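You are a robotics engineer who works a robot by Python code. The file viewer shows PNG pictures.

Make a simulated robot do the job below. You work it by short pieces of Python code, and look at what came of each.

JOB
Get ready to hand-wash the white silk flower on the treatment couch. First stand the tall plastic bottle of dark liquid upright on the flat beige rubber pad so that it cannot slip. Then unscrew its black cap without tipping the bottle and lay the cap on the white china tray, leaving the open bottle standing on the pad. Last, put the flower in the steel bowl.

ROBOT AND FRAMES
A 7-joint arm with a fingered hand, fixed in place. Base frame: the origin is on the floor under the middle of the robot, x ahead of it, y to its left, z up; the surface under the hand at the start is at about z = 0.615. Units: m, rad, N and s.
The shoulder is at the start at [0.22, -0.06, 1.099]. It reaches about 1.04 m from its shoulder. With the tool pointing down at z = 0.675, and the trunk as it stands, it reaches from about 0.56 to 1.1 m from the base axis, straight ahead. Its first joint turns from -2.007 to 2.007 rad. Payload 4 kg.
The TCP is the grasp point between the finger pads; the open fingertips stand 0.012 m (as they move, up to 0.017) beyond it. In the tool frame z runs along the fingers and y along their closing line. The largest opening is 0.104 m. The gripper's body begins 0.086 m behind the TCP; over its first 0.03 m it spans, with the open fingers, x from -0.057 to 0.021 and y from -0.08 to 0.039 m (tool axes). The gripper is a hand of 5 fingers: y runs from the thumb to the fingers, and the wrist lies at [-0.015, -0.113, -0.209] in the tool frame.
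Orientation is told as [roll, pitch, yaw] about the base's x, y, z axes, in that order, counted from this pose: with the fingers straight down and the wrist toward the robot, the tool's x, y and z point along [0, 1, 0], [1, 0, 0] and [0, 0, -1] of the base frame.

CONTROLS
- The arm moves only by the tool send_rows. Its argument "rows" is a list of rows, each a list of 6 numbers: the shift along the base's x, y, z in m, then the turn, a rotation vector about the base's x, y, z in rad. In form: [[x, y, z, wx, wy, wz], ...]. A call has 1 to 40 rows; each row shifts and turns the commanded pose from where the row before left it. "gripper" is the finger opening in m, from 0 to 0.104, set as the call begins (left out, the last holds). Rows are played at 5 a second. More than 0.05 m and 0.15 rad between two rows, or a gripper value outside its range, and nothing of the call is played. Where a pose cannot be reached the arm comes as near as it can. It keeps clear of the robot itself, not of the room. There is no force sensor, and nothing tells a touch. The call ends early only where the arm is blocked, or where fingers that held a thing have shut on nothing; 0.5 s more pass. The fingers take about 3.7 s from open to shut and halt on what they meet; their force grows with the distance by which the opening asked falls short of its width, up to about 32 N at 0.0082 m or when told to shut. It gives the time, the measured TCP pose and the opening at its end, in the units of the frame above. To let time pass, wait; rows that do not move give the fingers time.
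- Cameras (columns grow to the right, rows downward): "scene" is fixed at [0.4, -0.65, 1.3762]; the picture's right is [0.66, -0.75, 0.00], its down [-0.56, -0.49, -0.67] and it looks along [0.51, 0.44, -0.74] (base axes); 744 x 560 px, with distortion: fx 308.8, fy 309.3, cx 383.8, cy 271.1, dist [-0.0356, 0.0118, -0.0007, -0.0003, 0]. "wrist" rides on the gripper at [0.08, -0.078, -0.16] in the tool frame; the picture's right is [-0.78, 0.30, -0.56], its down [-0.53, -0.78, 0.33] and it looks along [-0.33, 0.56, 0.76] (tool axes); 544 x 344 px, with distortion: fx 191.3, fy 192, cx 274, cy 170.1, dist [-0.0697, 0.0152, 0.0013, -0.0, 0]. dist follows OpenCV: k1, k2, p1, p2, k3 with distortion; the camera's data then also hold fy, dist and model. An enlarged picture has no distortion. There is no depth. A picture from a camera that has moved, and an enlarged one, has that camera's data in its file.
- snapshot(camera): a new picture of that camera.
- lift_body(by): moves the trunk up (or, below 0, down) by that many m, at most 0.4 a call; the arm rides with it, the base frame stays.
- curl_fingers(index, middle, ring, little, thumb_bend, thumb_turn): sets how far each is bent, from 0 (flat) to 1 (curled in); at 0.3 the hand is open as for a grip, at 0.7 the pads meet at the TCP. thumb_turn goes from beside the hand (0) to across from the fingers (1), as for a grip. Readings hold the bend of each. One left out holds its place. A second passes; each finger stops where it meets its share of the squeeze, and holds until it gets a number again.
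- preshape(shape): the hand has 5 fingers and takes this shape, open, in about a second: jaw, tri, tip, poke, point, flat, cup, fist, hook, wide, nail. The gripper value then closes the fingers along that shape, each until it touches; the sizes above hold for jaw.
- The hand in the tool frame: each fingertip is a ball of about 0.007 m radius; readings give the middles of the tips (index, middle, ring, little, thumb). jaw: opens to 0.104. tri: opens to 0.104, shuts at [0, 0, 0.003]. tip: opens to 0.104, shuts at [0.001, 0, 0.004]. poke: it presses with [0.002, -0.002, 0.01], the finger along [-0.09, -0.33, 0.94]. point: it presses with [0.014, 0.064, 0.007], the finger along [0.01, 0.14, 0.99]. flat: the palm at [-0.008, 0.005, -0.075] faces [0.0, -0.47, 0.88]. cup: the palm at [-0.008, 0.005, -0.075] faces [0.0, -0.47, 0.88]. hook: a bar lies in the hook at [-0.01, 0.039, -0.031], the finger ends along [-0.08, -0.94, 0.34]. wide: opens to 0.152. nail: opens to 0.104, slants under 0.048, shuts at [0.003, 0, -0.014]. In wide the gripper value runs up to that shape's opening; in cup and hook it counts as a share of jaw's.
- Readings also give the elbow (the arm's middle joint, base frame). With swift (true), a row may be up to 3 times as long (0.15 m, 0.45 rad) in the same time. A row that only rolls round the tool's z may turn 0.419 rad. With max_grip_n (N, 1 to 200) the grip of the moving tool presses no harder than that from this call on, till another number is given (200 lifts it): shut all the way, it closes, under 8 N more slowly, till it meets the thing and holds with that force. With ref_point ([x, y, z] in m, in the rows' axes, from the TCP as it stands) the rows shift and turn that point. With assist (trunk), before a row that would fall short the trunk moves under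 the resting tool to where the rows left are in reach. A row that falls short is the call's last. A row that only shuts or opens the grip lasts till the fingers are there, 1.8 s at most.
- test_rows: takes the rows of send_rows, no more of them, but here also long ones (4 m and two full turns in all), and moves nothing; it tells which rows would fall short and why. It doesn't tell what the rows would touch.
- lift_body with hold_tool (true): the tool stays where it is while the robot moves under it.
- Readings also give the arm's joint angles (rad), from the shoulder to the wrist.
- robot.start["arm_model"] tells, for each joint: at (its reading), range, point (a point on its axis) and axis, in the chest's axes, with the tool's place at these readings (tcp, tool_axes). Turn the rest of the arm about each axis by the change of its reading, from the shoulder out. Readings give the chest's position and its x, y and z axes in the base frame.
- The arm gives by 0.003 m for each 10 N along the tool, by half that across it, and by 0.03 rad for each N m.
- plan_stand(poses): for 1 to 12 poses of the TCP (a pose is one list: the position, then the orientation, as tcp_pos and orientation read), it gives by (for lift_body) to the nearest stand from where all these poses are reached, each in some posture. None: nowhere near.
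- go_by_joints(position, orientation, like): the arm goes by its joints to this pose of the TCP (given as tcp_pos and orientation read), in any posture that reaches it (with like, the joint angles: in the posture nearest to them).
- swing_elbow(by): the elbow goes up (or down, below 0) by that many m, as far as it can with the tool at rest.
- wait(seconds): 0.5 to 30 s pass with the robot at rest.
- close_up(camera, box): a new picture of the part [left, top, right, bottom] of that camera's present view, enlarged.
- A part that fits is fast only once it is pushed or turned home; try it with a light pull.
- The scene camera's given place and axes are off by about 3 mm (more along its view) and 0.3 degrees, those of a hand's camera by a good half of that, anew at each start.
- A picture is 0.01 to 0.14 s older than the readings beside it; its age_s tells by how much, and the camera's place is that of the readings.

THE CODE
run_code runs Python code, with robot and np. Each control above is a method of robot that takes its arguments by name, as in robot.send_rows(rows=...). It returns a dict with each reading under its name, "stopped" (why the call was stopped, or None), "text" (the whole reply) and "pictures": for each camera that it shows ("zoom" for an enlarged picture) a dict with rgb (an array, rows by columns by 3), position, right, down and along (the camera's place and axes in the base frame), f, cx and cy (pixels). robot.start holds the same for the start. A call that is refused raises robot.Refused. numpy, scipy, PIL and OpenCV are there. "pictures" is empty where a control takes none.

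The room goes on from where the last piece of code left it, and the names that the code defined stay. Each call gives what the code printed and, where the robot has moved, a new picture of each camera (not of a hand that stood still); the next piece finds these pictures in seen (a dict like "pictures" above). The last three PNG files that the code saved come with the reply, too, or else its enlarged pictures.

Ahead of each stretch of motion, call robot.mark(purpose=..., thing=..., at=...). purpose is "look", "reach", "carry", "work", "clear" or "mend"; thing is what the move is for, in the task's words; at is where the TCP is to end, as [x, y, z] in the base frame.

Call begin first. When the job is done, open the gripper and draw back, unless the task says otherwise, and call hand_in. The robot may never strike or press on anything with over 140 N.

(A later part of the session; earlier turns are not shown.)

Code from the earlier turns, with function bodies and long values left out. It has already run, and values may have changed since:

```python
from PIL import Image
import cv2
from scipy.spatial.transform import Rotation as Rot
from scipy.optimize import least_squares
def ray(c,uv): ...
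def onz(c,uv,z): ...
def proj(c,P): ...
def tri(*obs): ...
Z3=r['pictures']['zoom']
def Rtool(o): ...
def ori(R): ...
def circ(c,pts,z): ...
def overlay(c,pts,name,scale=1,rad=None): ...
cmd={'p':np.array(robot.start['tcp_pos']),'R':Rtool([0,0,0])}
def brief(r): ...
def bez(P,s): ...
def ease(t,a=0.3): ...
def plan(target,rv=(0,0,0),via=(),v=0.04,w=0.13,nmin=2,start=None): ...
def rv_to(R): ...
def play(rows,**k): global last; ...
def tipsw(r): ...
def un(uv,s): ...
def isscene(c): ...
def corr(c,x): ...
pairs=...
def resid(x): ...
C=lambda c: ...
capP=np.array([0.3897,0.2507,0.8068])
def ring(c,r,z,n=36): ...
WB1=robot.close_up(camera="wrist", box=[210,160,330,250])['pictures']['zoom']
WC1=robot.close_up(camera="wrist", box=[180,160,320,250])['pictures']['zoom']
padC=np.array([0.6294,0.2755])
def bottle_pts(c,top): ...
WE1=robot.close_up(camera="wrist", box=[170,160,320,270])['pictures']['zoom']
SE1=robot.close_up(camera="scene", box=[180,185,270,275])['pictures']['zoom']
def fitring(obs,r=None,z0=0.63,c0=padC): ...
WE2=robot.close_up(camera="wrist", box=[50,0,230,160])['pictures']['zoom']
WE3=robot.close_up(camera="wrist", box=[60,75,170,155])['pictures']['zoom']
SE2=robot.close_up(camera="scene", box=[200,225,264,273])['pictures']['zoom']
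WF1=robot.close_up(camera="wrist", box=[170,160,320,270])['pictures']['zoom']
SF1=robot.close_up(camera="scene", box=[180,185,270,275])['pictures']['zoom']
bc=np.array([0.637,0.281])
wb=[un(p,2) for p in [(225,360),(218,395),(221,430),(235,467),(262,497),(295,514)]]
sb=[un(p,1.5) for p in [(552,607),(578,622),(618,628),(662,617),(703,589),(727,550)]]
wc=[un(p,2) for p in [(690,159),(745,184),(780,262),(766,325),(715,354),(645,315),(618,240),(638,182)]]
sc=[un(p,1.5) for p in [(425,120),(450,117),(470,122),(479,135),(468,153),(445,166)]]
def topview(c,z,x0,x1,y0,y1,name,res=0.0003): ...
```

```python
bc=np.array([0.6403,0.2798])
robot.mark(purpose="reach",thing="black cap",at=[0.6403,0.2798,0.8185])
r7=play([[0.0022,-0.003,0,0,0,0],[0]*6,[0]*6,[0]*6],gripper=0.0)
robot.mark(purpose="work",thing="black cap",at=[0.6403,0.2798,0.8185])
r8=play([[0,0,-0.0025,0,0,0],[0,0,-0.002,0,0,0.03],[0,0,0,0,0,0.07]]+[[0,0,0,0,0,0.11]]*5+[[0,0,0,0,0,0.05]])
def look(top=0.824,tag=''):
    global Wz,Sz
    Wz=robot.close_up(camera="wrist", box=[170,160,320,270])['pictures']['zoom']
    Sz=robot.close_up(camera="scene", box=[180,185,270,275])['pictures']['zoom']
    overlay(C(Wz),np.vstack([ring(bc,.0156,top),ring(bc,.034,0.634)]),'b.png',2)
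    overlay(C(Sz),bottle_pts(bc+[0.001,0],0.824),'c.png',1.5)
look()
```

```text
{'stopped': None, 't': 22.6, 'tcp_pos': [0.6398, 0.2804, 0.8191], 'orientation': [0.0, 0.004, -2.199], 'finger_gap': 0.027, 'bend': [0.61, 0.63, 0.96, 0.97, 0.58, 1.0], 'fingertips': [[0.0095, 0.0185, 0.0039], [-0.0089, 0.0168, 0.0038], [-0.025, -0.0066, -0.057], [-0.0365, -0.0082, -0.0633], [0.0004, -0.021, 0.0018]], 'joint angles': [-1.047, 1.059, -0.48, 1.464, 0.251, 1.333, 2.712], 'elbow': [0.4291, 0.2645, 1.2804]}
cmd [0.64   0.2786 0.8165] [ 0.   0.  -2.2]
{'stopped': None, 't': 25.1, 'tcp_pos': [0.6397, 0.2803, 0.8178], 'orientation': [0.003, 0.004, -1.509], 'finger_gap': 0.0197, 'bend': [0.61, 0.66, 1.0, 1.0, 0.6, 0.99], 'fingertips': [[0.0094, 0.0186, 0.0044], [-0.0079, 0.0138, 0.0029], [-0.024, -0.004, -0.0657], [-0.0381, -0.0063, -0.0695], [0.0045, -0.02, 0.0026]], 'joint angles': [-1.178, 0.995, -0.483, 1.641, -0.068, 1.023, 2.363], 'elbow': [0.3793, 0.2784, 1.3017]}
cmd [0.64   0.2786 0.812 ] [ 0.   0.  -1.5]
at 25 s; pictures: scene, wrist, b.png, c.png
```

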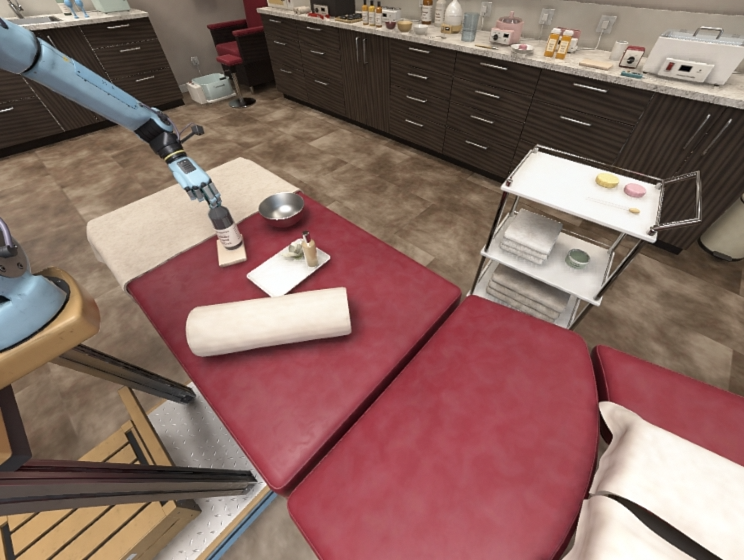

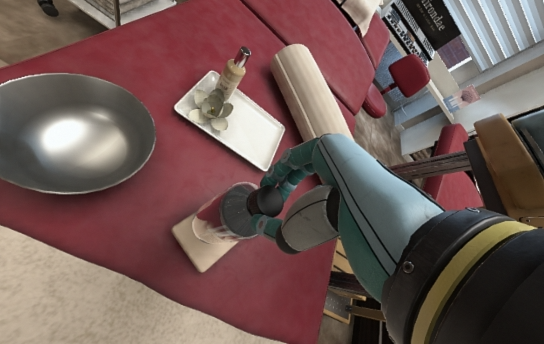

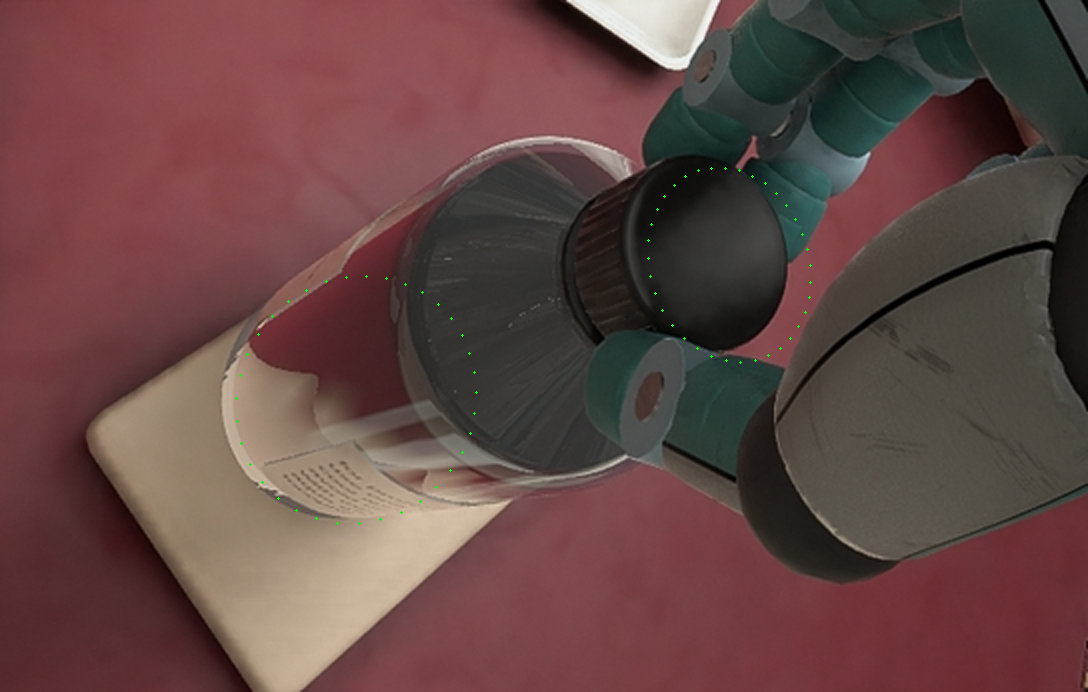

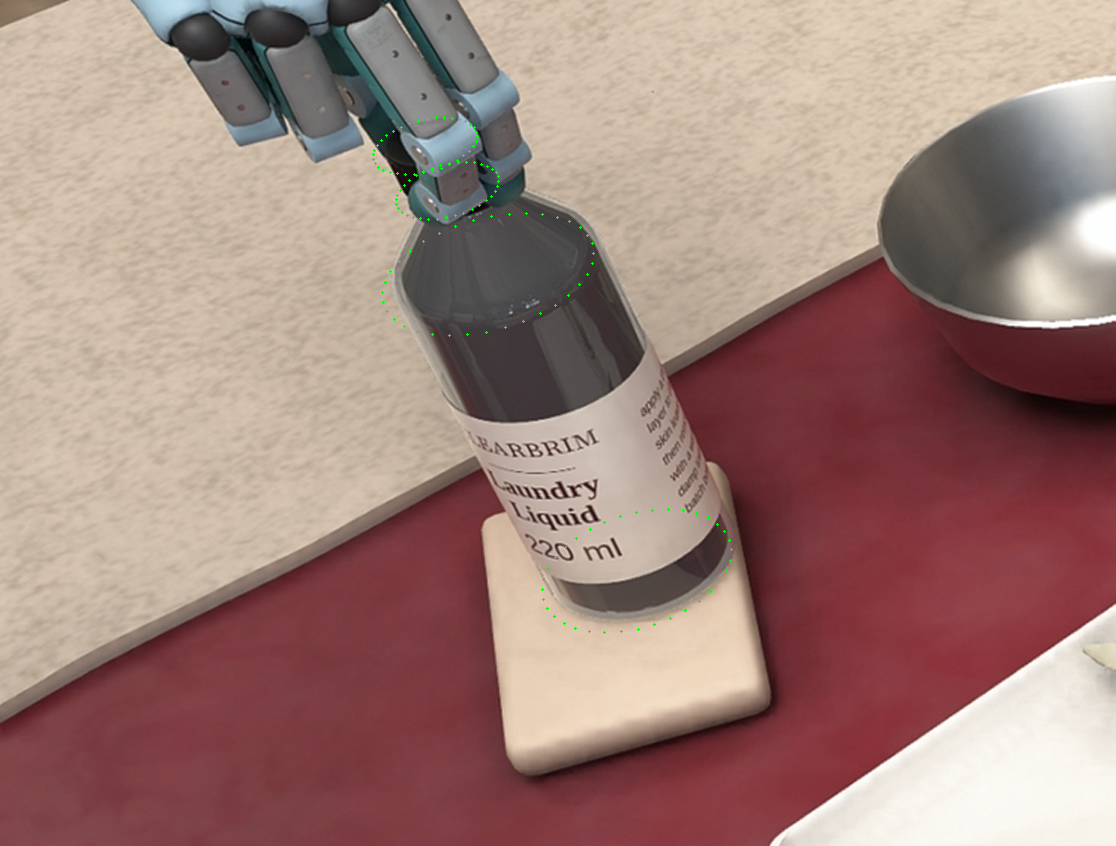

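```python
WG1,SG1=Wz,Sz; WG=seen['wrist']
wc=[un(p,2) for p in [(697,155),(752,180),(787,258),(772,322),(722,351),(650,312),(623,238),(643,178)]]
q=fitring([(C(WG1),wc)],r=0.0156,z0=0.825)[0]; print(q,'cap in tool',Rtool(r8['orientation']).T@(q-r8['tcp_pos']))
wb=[un(p,2) for p in [(228,365),(221,400),(224,432),(238,467),(265,497),(298,514)]]
sb=[un(p,1.5) for p in [(558,600),(584,614),(622,620),(667,609),(708,582),(732,543)]]
print('foot',fitring([(C(WG1),wb),(C(SG1),sb)]))
A=robot.close_up(camera="wrist", box=[235,165,315,245])['pictures']['zoom']
B=robot.close_up(camera="scene", box=[195,188,235,218])['pictures']['zoom']
overlay(C(A),tipsw(r8)[[0,1,4]],'a.png',2,0.007)
g=(255*(B['rgb']/255.)**0.6).astype(np.uint8); Image.fromarray(g).save('b.png')
d=np.stack([cv2.cvtColor(SF1['rgb'],cv2.COLOR_RGB2GRAY)]+[cv2.cvtColor(SG1['rgb'],cv2.COLOR_RGB2GRAY)]*2,-1)
Image.fromarray(d[40:540,200:560]).resize((720,1000),Image.BICUBIC).save('c.png')
WG2=robot.close_up(camera="wrist", box=[160,40,290,140])['pictures']['zoom']
WG3=robot.close_up(camera="wrist", box=[170,80,260,140])['pictures']['zoom']
```

```text
[0.7001 0.3562 0.977 ] cap in tool [ 0.0654 -0.0726 -0.1587]
foot (array([0.645 , 0.2824, 0.6343, 0.0325]), 0.0007)
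at 25 s; pictures: a.png, b.png, c.png
```

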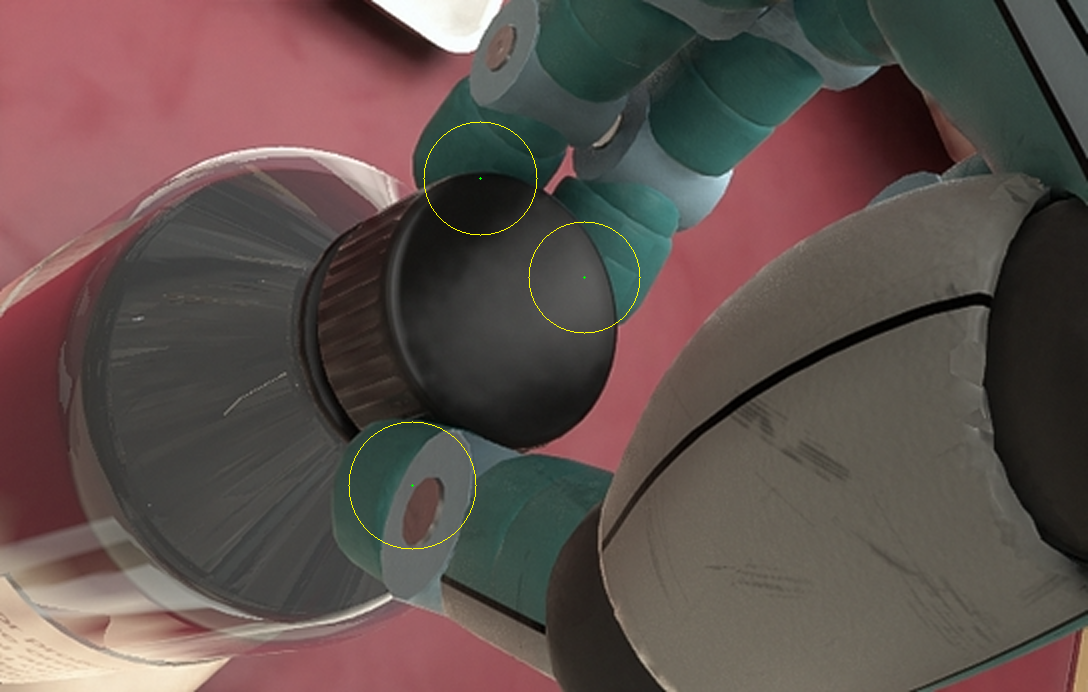

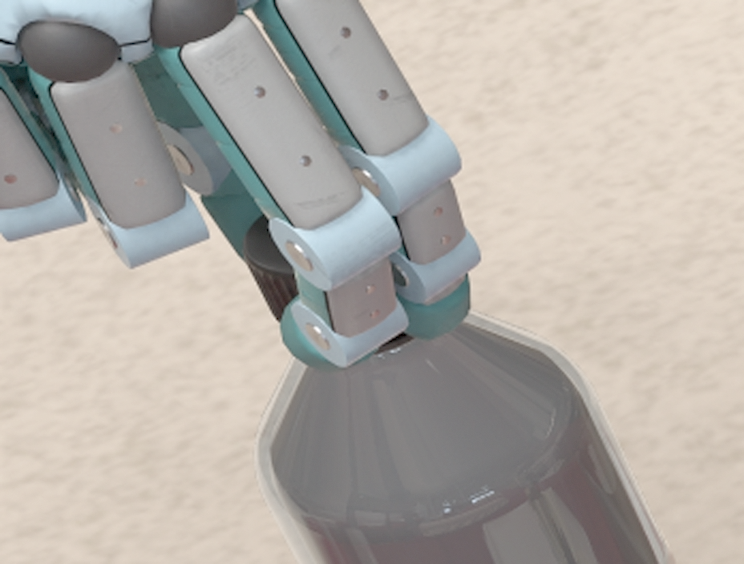

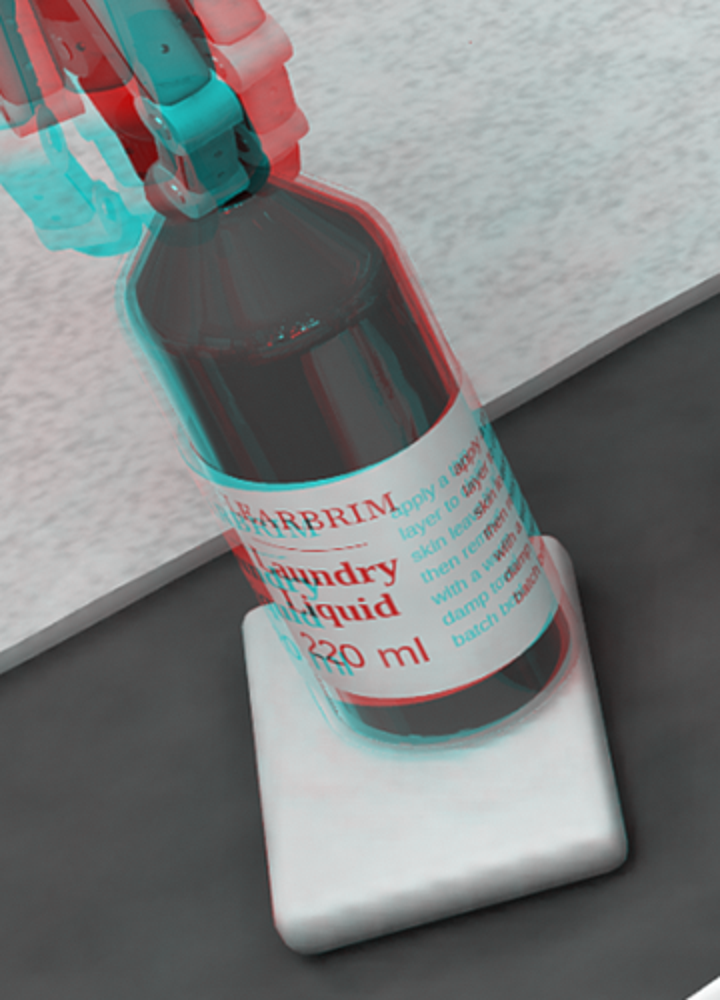

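```python
padC=np.array([0.6286,0.2746])
robot.mark(purpose="mend",thing="tall plastic bottle of dark liquid",at=[0.624,0.274,0.819])
s=cmd['p'].copy(); e=np.array([s[0]-0.0165,s[1]-0.007,0.8225])
rows=[[0,0,0.004,0,0,0],[0,0,0.005,0,0,0]]+plan(e,(0,0,-0.7),via=[s+[0,0,0.014]],start=s+[0,0,0.009])
r9=play(rows)
bc=padC.copy(); look(0.828)
```

```text
{'stopped': None, 't': 27.9, 'tcp_pos': [0.6232, 0.2737, 0.8251], 'orientation': [0.001, -0.004, -2.199], 'finger_gap': 0.0185, 'bend': [0.6, 0.68, 1.0, 1.0, 0.6, 1.0], 'fingertips': [[0.0045, 0.0211, 0.0044], [-0.009, 0.0112, 0.0034], [-0.024, -0.004, -0.0657], [-0.0381, -0.0063, -0.0695], [0.0017, -0.018, 0.0016]], 'joint angles': [-1.068, 1.023, -0.48, 1.532, 0.25, 1.312, 2.721], 'elbow': [0.4179, 0.2644, 1.289]}
cmd [0.6235 0.2716 0.8225] [ 0.   0.  -2.2]
at 29 s; pictures: scene, wrist, b.png, c.png
```

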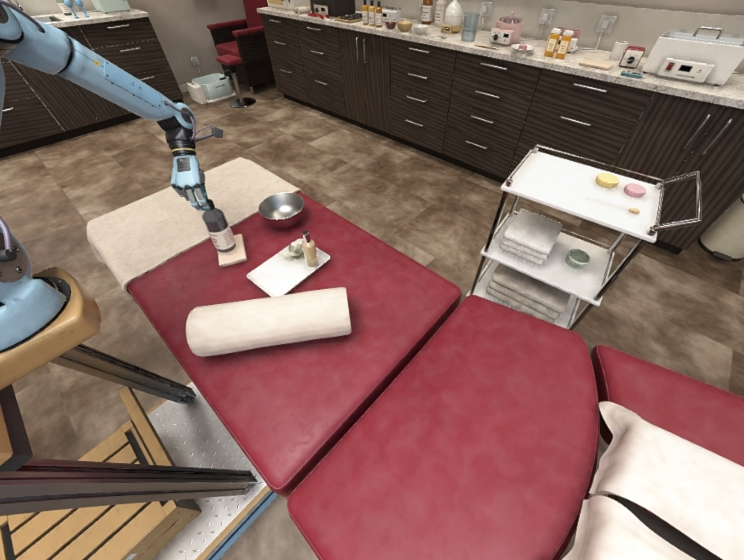

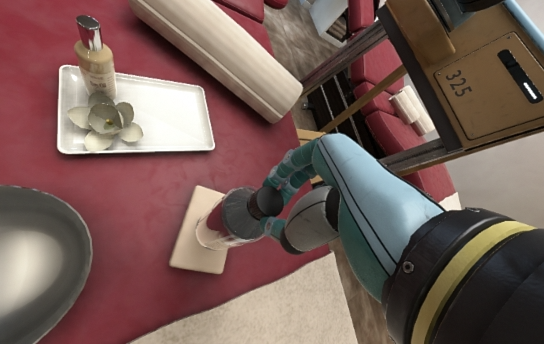

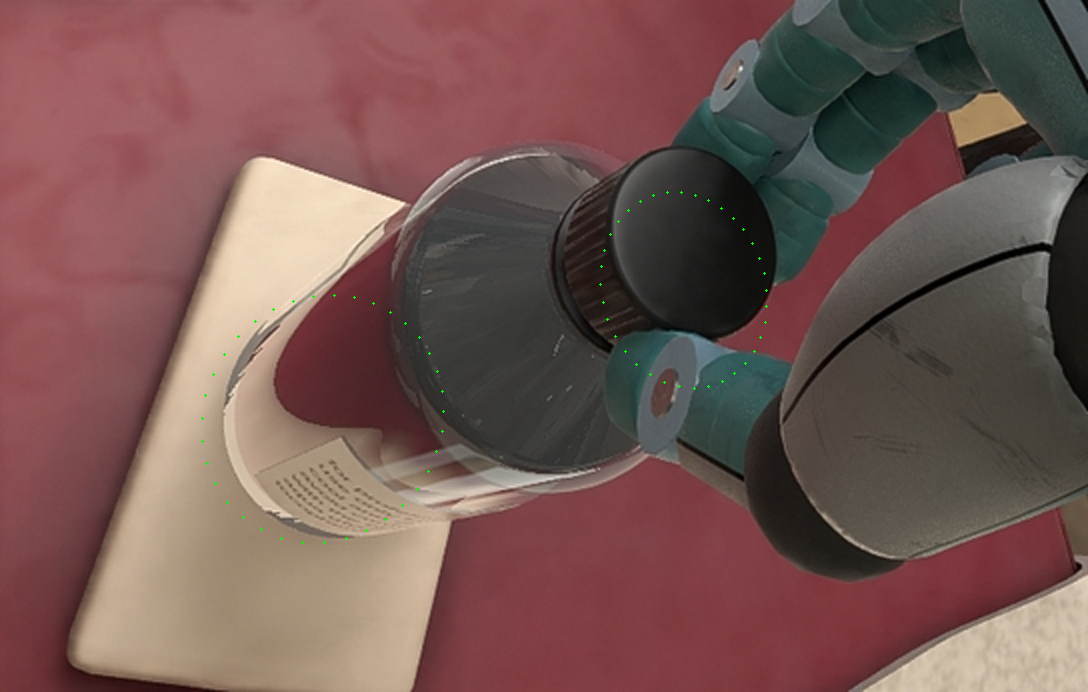

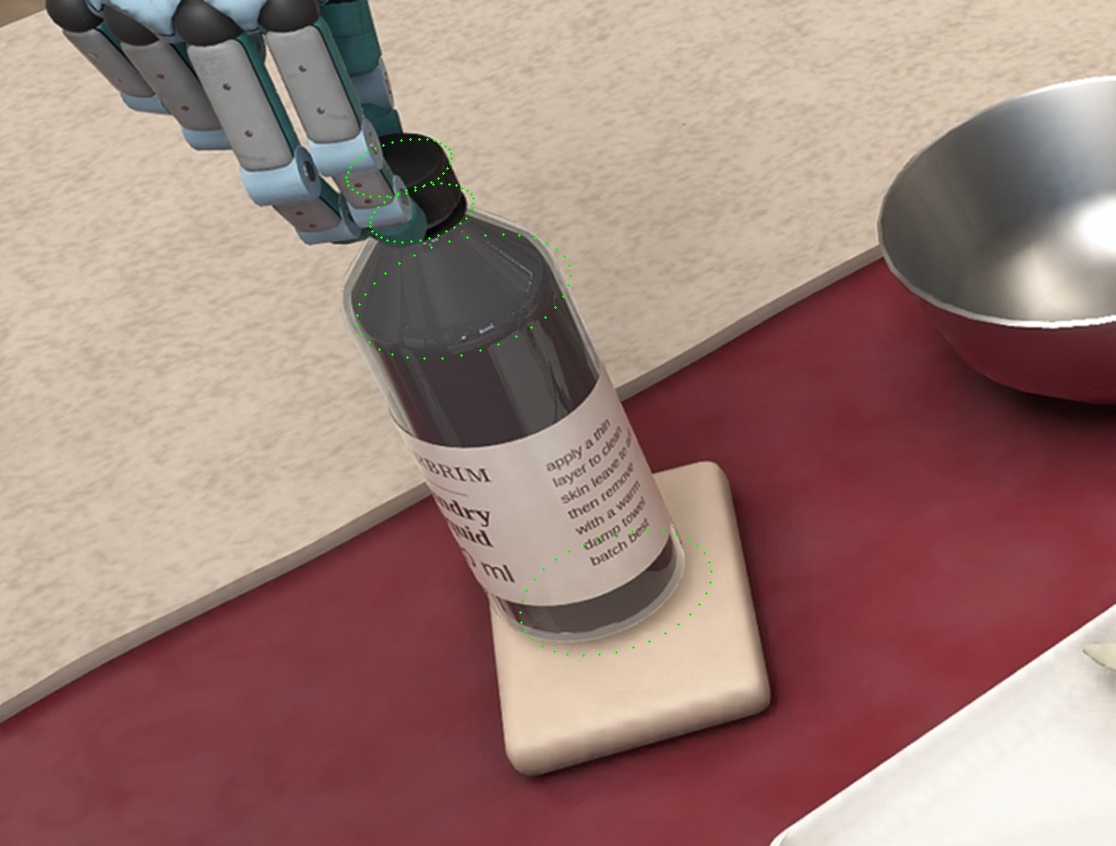

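```python
robot.mark(purpose="mend",thing="tall plastic bottle of dark liquid",at=[0.628,0.273,0.819])
play([[0.003,-0.0005,0,0,0,0],[0.002,-0.0005,-0.002,0,0,0],[0,0,-0.003,0,0,0],[0,0,-0.0015,0,0,0]])
r10=play([[0]*6],gripper=0.046)
look(0.824); WH1,SH1=Wz,Sz
```

```text
{'stopped': None, 't': 30.3, 'tcp_pos': [0.6285, 0.2723, 0.8188], 'orientation': [0.003, -0.006, -2.203], 'finger_gap': 0.0185, 'bend': [0.6, 0.67, 1.0, 1.0, 0.62, 1.0], 'fingertips': [[0.0065, 0.0202, 0.004], [-0.0099, 0.0123, 0.0036], [-0.024, -0.004, -0.0657], [-0.0381, -0.0063, -0.0695], [-0.0023, -0.0187, 0.002]], 'joint angles': [-1.059, 1.037, -0.48, 1.518, 0.25, 1.312, 2.717], 'elbow': [0.4224, 0.2633, 1.2865]}
cmd [0.6285 0.2706 0.816 ] [ 0.   0.  -2.2]
{'stopped': None, 't': 32.2, 'tcp_pos': [0.6274, 0.2714, 0.819], 'orientation': [0.003, -0.006, -2.203], 'finger_gap': 0.0469, 'bend': [0.52, 0.52, 0.95, 0.96, 0.5, 1.0], 'fingertips': [[0.0093, 0.0296, 0.0042], [-0.0087, 0.0293, 0.0039], [-0.025, -0.0077, -0.0558], [-0.0357, -0.0075, -0.062], [0.0002, -0.0313, 0.0036]], 'joint angles': [-1.058, 1.04, -0.48, 1.517, 0.251, 1.311, 2.717], 'elbow': [0.4247, 0.2654, 1.2817]}
cmd [0.6285 0.2706 0.816 ] [ 0.   0.  -2.2]
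at 32 s; pictures: scene, wrist, b.png, c.png
```

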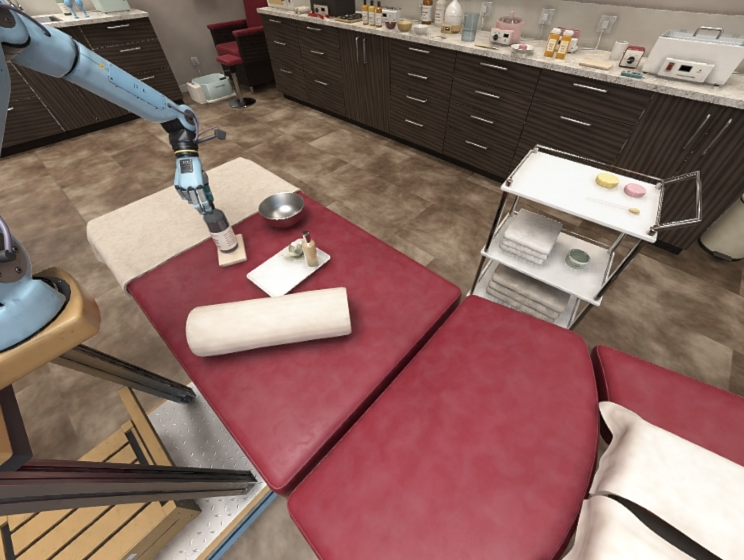

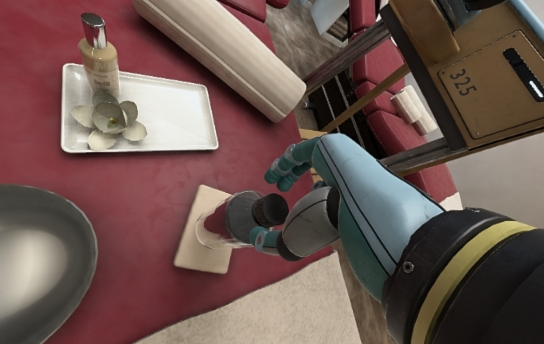

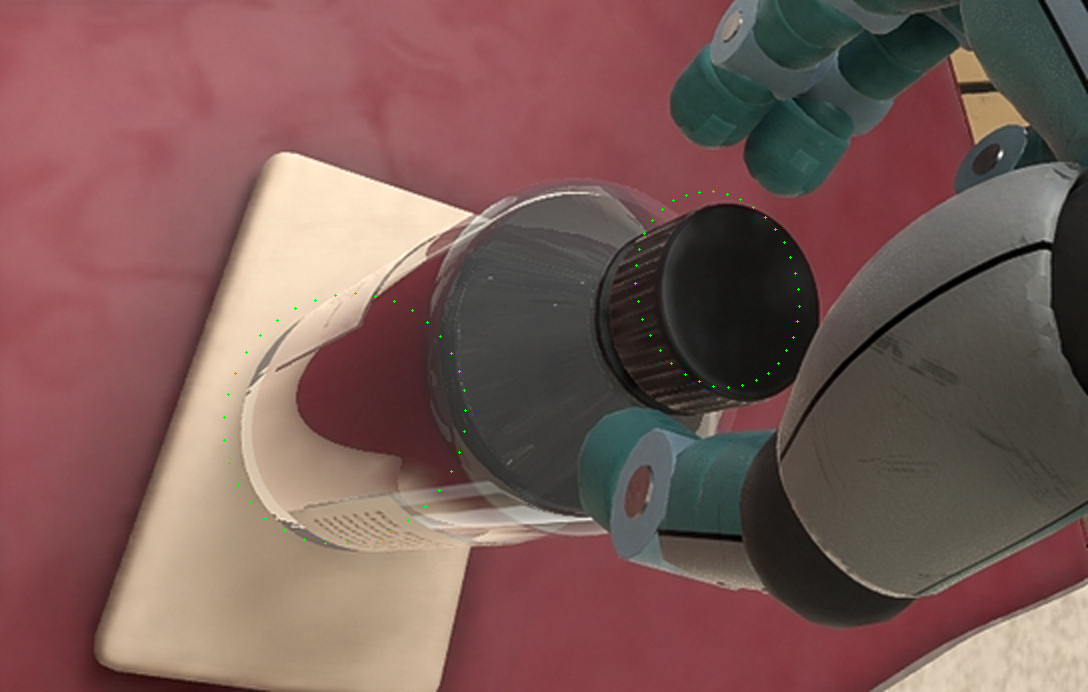

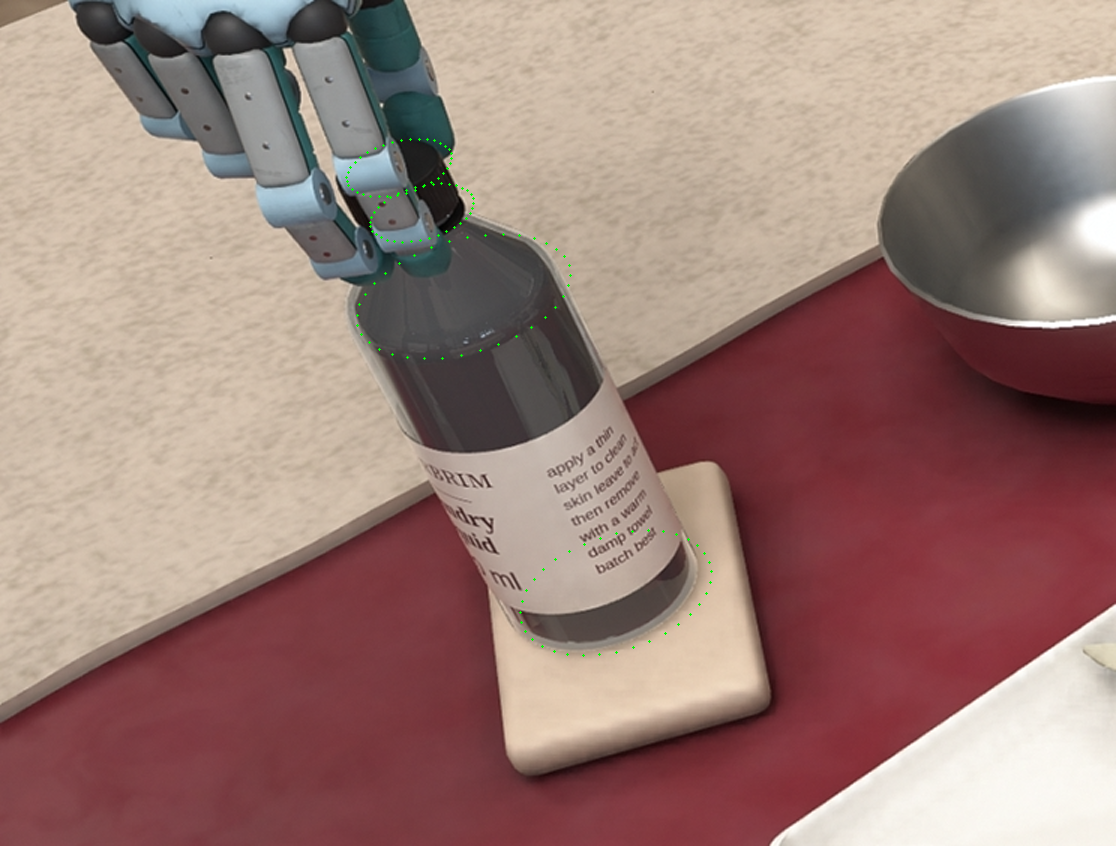

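```python
from scipy.ndimage import map_coordinates, gaussian_filter, gaussian_filter1d
wc=[un(p,2) for p in [(735,204),(790,232),(819,305),(803,372),(750,401),(685,362),(657,290),(678,228)]]
print('cap',circ(C(WH1),wc,0.8235))
wb=[un(p,2) for p in [(249,385),(241,420),(243,455),(256,495),(283,528),(318,547)]]
sb=[un(p,1.5) for p in [(517,633),(545,648),(585,653),(630,642),(672,613),(697,573)]]
print('foot',fitring([(C(WH1),wb),(C(SH1),sb)]))
RB=0.0342
def gray(c,ch=1): return gaussian_filter(c['rgb'][...,ch].astype(float),0.8)
def edge(g,p,n,sign,half=9):
    t=np.arange(-half,half+.01,0.25); tn=np.array([-n[1],n[0]])
    v=np.mean([map_coordinates(g,[p[1]+t*n[1]+k*tn[1],p[0]+t*n[0]+k*tn[0]],order=1) for k in (-1,0,1)],0)
    d=np.gradient(gaussian_filter1d(v,2))*sign; i=np.argmax(d[4:-4])+4
    w=np.clip(d[max(i-6,0):i+7]-0.4*d[i],0,None)
    return (t[max(i-6,0):i+7]*w).sum()/w.sum(), d[i]*4
def bottle_model(q,az,h):
    # q: foot x,y, cap-minus-foot x,y
    f=h/0.19
    return np.stack([q[0]+q[2]*f+RB*np.cos(az),q[1]+q[3]*f+RB*np.sin(az),0.634+h-(q[2]*np.cos(az)+q[3]*np.sin(az))*RB/0.19],-1)
def cylhit(c,uv,ctr):
    o,d=ray(c,uv); a=d[:2]@d[:2]; b=(o[:2]-ctr)@d[:2]; cc=(o[:2]-ctr)@(o[:2]-ctr)-RB**2
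    P=o+d*(-b-np.sqrt(b*b-a*cc))/a; return np.arctan2(P[1]-ctr[1],P[0]-ctr[0]),P[2]-0.634
ctr=np.array([0.6255,0.2765])
HT=cylhit(C(SH1),un((520,444),1.5),ctr)[1]; HB=cylhit(C(SH1),un((600,607),1.5),ctr)[1]; print(HT,HB)
def bfit(c,q0,save=None):
    c=C(c); g=gray(c); q=np.array(q0,float)
    for it,half in enumerate((12,6,4)):
        a0=np.arctan2(c['position'][1]-q[1],c['position'][0]-q[0]); S=[]
        for a in np.linspace(-1.15,1.15,40): S+=[(a0+a,HT,'a',1),(a0+a,HB,'a',-1)]
        for h in np.linspace(HT+0.008,0.128,14): S+=[(a0-1.535,h,'l',-1)]
        for h in np.linspace(0.05,HT-0.004,16): S+=[(a0+1.535,h,'l',-1)]
        for h in np.linspace(0.04,0.058,8): S+=[(a0-1.535,h,'l',1)]
        S=[s for s in S if not(s[2]=='l' and s[1]>HT)]
        az=np.array([s[0] for s in S]); hh=np.array([s[1] for s in S]); p=proj(c,bottle_model(q,az,hh))
        ta=proj(c,bottle_model(q,az+.01,hh))-p; tl=proj(c,bottle_model(q,az,hh+.001))-p
        N=[];E=[];Wt=[]
        for i,s in enumerate(S):
            t=ta[i] if s[2]=='a' else tl[i]; n=np.array([-t[1],t[0]])/np.linalg.norm(t)
            if s[2]=='a' and n[1]<0 or s[2]=='l' and n[0]<0: n=-n
            o,st=edge(g,p[i],n,s[3],half); N.append(n);E.append(p[i]+o*n);Wt.append(float(st>14))
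        N=np.array(N);E=np.nan_to_num(np.array(E));Wt=np.array(Wt)
        sol=least_squares(lambda q:Wt*((proj(c,bottle_model(q,az,hh))-E)*N).sum(1),q,loss='soft_l1',f_scale=0.3,x_scale=0.001); q=sol.x
    if save:
        im=cv2.resize(c['rgb'],None,fx=2,fy=2,interpolation=cv2.INTER_CUBIC)
        for e,w in zip(E,Wt):
            if w: cv2.circle(im,(int(e[0]*2+1),int(e[1]*2+1)),1,(0,255,0),-1)
        Image.fromarray(im[100:1050,300:1150]).save(save)
    return q,round(float(np.sqrt(np.mean(sol.fun**2))),2),int(Wt.sum())
AZ=np.arange(-2.9,-0.7,0.005)
def unwrap(c,q):
    c=C(c); A,H=np.meshgrid(AZ,np.arange(HT-0.005,HB+0.004,-0.0003)); p=proj(c,bottle_model(q,A.ravel(),H.ravel()))
    u=map_coordinates(gray(c),[p[:,1],p[:,0]],order=1).reshape(A.shape); return u-gaussian_filter(u,12)
def bturn(c0,q0,c1,q1):
    a=unwrap(c0,q0);b=unwrap(c1,q1);n=a.shape[1];sc=[]
    ks=range(-260,261)
    for k in ks:
        x=a[:,max(0,-k):n-max(0,k)];y=b[:,max(0,k):n-max(0,-k)]; sc.append((x*y).sum()/np.sqrt((x*x).sum()*(y*y).sum()))
    i=int(np.argmax(sc)); return round(ks[i]*0.005,3),round(float(sc[i]),2)
qH=bfit(SH1,[*ctr,0,0],'a.png'); qF=bfit(SF1,[0.6415,0.281,0,0]); qG=bfit(SG1,[0.645,0.2824,0,0],'b.png'); qE=bfit(SE1,[0.638,0.281,-.006,-.004])
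print('free',qH,'free',qF,'after try',qG,'leaning',qE,sep='\n'); print('turn',bturn(SF1,qF[0],SG1,qG[0]))
for i in range(2): print(bfit(robot.close_up(camera="scene", box=[180,185,270,275])['pictures']['zoom'],qH[0]))
```

```text
cap (array([0.6244, 0.2771, 0.0158]), np.float64(0.0003709580573244796))
foot (array([0.6262, 0.2779, 0.634 , 0.0329]), 0.0009)
0.09811928421584615 0.021545081839930758
free
(array([ 0.6265,  0.2772,  0.0004, -0.001 ]), 0.25, 96)
free
(array([ 0.6419,  0.2797, -0.0003, -0.0008]), 0.38, 92)
after try
(array([ 0.6452,  0.2806, -0.0002, -0.001 ]), 0.34, 92)
leaning
(array([ 0.6389,  0.2813, -0.0058, -0.0039]), 0.39, 90)
turn (0.51, 0.92)
(array([ 0.6265,  0.2772,  0.0004, -0.001 ]), 0.25, 96)
(array([ 0.6265,  0.2772,  0.0004, -0.001 ]), 0.25, 96)
at 32 s; pictures: a.png, b.png
```

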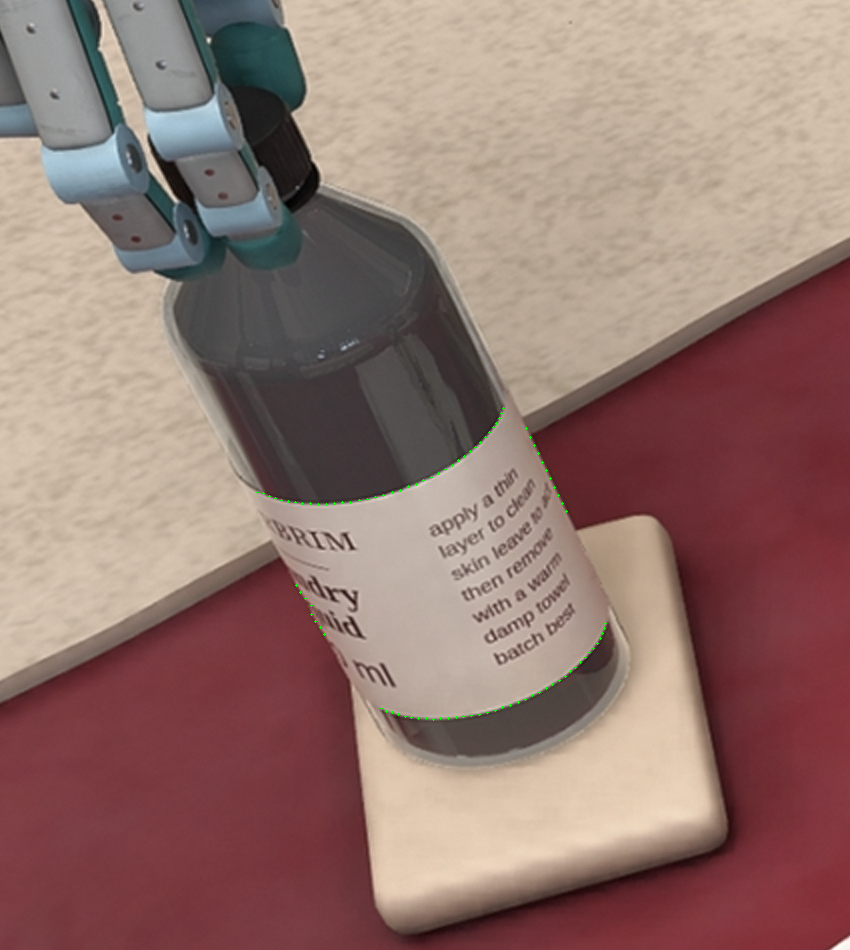

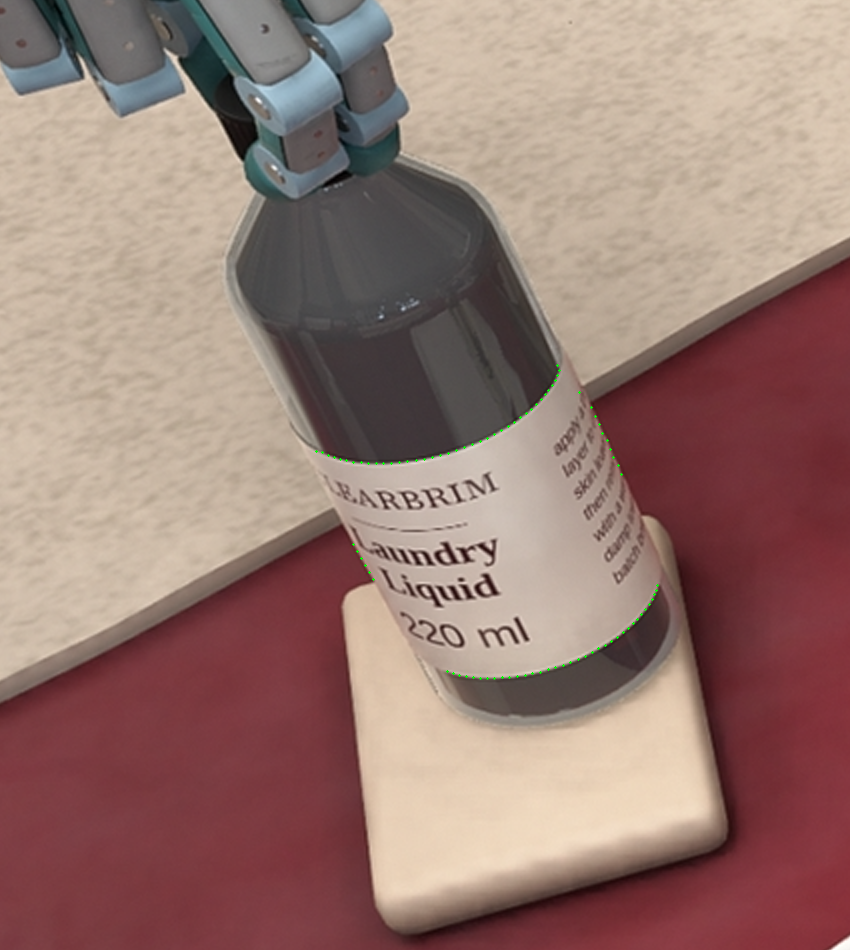

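```python
bc=np.array([0.625,0.277]); Q=qH[0].copy(); lean0=np.array([0.0002,-0.001])
def state(r):
    global Q,Sz
    Sz=robot.close_up(camera="scene", box=[180,185,270,275])['pictures']['zoom']
    q,e,n=bfit(Sz,Q); Q=q; t=bturn(SH1,qH[0],Sz,q)
    F=(r['tcp_pos'][2]-cmd['p'][2]-0.0026)/0.0003
    print('  foot',q[:2],'lean',q[2:]-lean0,e,n,'turn',t,'press N ~',round(F,1))
    return q[2:]-lean0,t[0],F
robot.mark(purpose="reach",thing="black cap",at=[0.6259,0.2761,0.8205])
r=play([[-0.001,0.003,0.001,0,0,0],[-0.0005,0.0017,0.0005,0,0,0],[0]*6,[0]*6,[0]*6],gripper=0.0)
robot.mark(purpose="work",thing="black cap",at=[0.6259,0.2761,0.818])
r=play([[0,0,-0.003,0,0,0]]*4)
l,t,F=state(r)
if r['stopped'] is None and r['finger_gap']>0.012 and r['tcp_pos'][2]>0.8145 and np.linalg.norm(l)<0.004:
    k=-l if np.linalg.norm(l)>0.0007 else l*0
    r=play([[k[0],k[1],0,0,0,0.04],[0,0,0,0,0,0.09]]+[[0,0,0,0,0,0.11]]*3+[[0,0,0,0,0,0.04]])
    state(r)
look()
```

```text
{'stopped': None, 't': 34.0, 'tcp_pos': [0.6265, 0.2762, 0.8195], 'orientation': [0.003, -0.006, -2.203], 'finger_gap': 0.0208, 'bend': [0.62, 0.63, 0.99, 1.0, 0.6, 1.0], 'fingertips': [[0.0079, 0.0184, 0.0044], [-0.0098, 0.018, 0.0024], [-0.025, -0.0071, -0.0614], [-0.0357, -0.0071, -0.0663], [0.0002, -0.0199, 0.0033]], 'joint angles': [-1.063, 1.04, -0.478, 1.508, 0.253, 1.318, 2.724], 'elbow': [0.4255, 0.2675, 1.2821]}
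cmd [0.627  0.2753 0.8175] [ 0.   0.  -2.2]
{'stopped': None, 't': 35.1, 'tcp_pos': [0.6263, 0.2754, 0.8174], 'orientation': [0.003, -0.004, -2.204], 'finger_gap': 0.0199, 'bend': [0.62, 0.63, 1.0, 1.0, 0.6, 1.0], 'fingertips': [[0.0096, 0.0166, 0.0031], [-0.0081, 0.017, 0.0031], [-0.0248, -0.0038, -0.065], [-0.0369, -0.0054, -0.0703], [0.0002, -0.0199, 0.0033]], 'joint angles': [-1.063, 1.045, -0.478, 1.506, 0.257, 1.314, 2.726], 'elbow': [0.4229, 0.2686, 1.2824]}
cmd [0.627  0.2753 0.8055] [ 0.   0.  -2.2]
  foot [0.6263 0.2766] lean [ 0.0003 -0.0002] 0.37 96 turn (0.0, 1.0) press N ~ 31.0
{'stopped': None, 't': 36.6, 'tcp_pos': [0.6269, 0.2743, 0.8166], 'orientation': [0.008, 0.001, -1.713], 'finger_gap': 0.0206, 'bend': [0.61, 0.65, 1.0, 1.0, 0.6, 0.98], 'fingertips': [[0.0089, 0.0176, 0.0037], [-0.0084, 0.0151, 0.0014], [-0.0248, -0.0038, -0.065], [-0.0369, -0.0054, -0.0703], [0.0064, -0.0206, 0.0037]], 'joint angles': [-1.161, 1.002, -0.48, 1.623, 0.023, 1.108, 2.473], 'elbow': [0.3858, 0.2779, 1.2962]}
cmd [0.627  0.2753 0.8055] [ 0.   0.  -1.7]
  foot [0.6305 0.2736] lean [-0.0002  0.0007] 0.27 96 turn (0.245, 0.96) press N ~ 28.3
at 37 s; pictures: scene, wrist, b.png, c.png
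```

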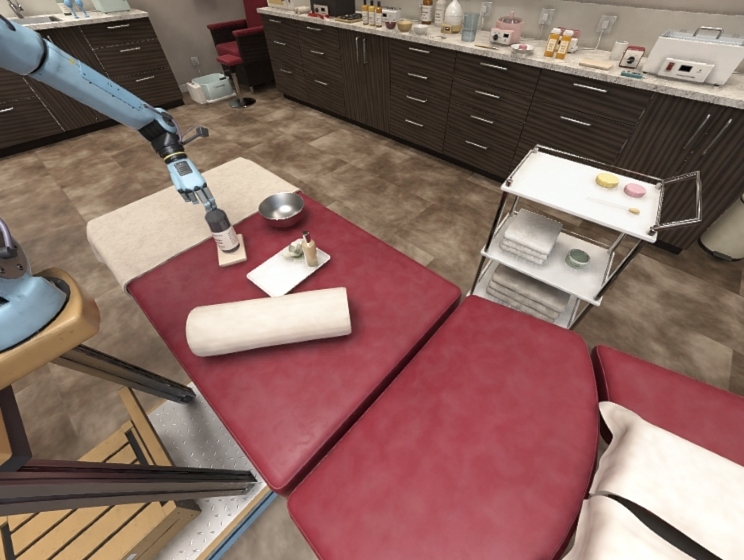

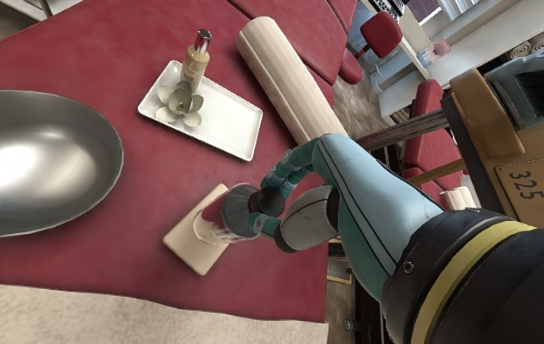

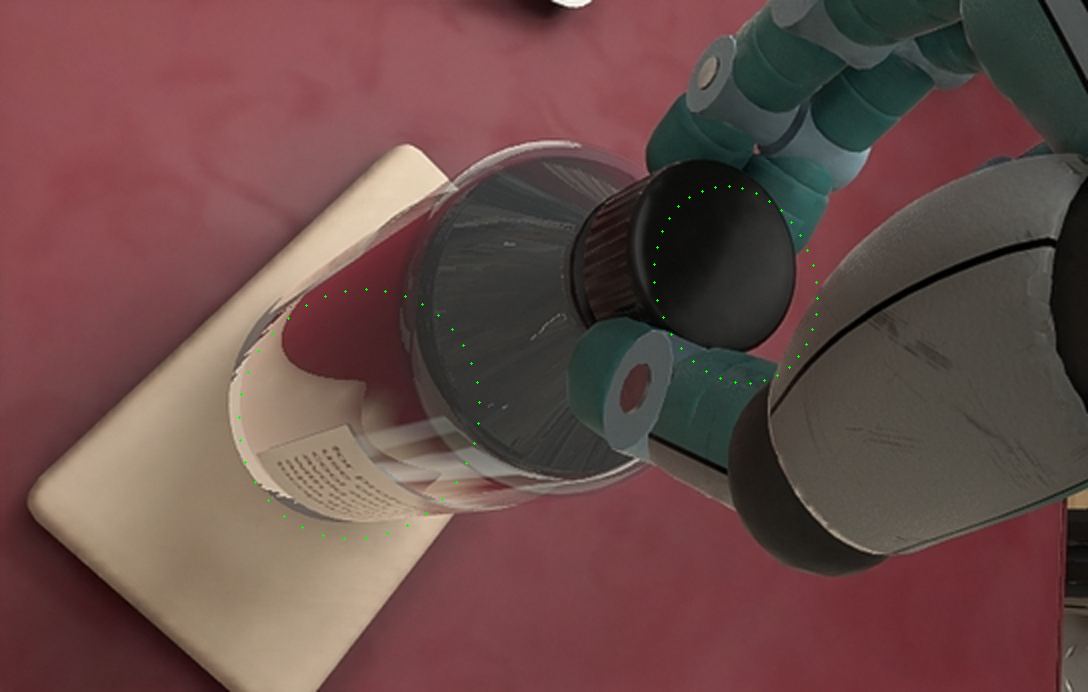

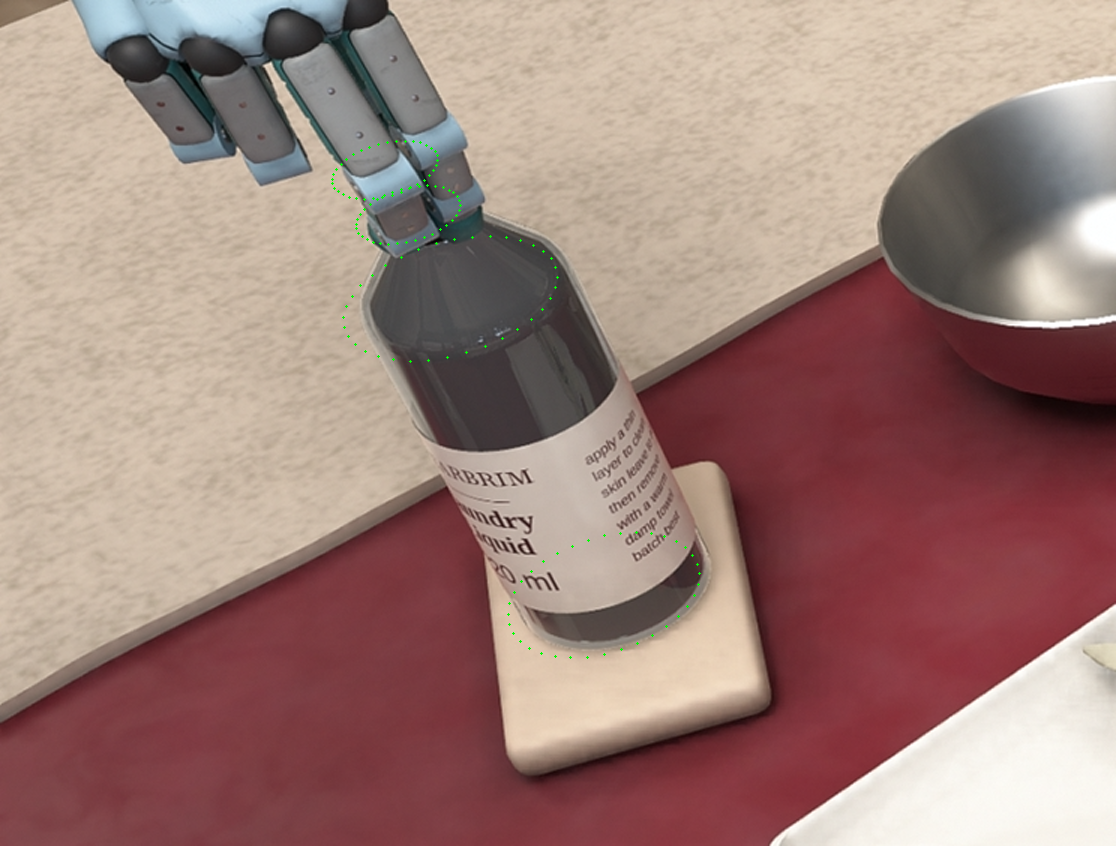

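```python
WI1=Wz
wc=[un(p,2) for p in [(705,160),(762,186),(796,262),(781,324),(733,351),(662,314),(631,242),(652,181)]]
cc=circ(C(WI1),wc,0.8235)[0]; print('cap',cc)
off=np.r_[(cc[:2]+Q[:2]-[0.0015,0])/2-np.array(last['tcp_pos'][:2]),0]; print(off)
offT=cmd['R'].T@off
def turn_rows(angs,dz=None,dxy=None):
    R=cmd['R'].copy(); rows=[]
    for i,a in enumerate(angs):
        R2=Rot.from_rotvec([0,0,a]).as_matrix()@R; d=R@offT-R2@offT; R=R2
        if dz is not None: d[2]+=dz[i]
        if dxy is not None and i<2: d[:2]+=np.array(dxy)/2
        rows.append([float(x) for x in d]+[0,0,float(a)])
    return rows
robot.mark(purpose="work",thing="black cap",at=[0.627,0.274,0.816])
r=play(turn_rows([0.03,0.08,0.1,0.1,0.08,0.04],[-0.002,-0.0015,0,0,0,0]))
state(r); bc=Q[:2]-[0.0015,0]; look()
```

```text
cap [0.6295 0.2736 0.0154]
[ 0.0024 -0.0007  0.    ]
{'stopped': None, 't': 38.2, 'tcp_pos': [0.6279, 0.2737, 0.8157], 'orientation': [0.005, 0.0, -1.286], 'finger_gap': 0.0207, 'bend': [0.6, 0.68, 1.0, 1.0, 0.6, 0.94], 'fingertips': [[0.0097, 0.0202, 0.0044], [-0.0075, 0.0126, 0.0016], [-0.0247, -0.0034, -0.0648], [-0.0369, -0.0054, -0.0703], [0.0127, -0.0192, 0.0022]], 'joint angles': [-1.239, 0.958, -0.496, 1.759, -0.176, 0.869, 2.288], 'elbow': [0.3549, 0.2814, 1.3158]}
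cmd [0.6269 0.2743 0.802 ] [ 0.    0.   -1.27]
  foot [0.6352 0.2749] lean [-0.0008  0.001 ] 0.52 93 turn (0.465, 0.92) press N ~ 37.0
at 38 s; pictures: scene, wrist, b.png, c.png
```

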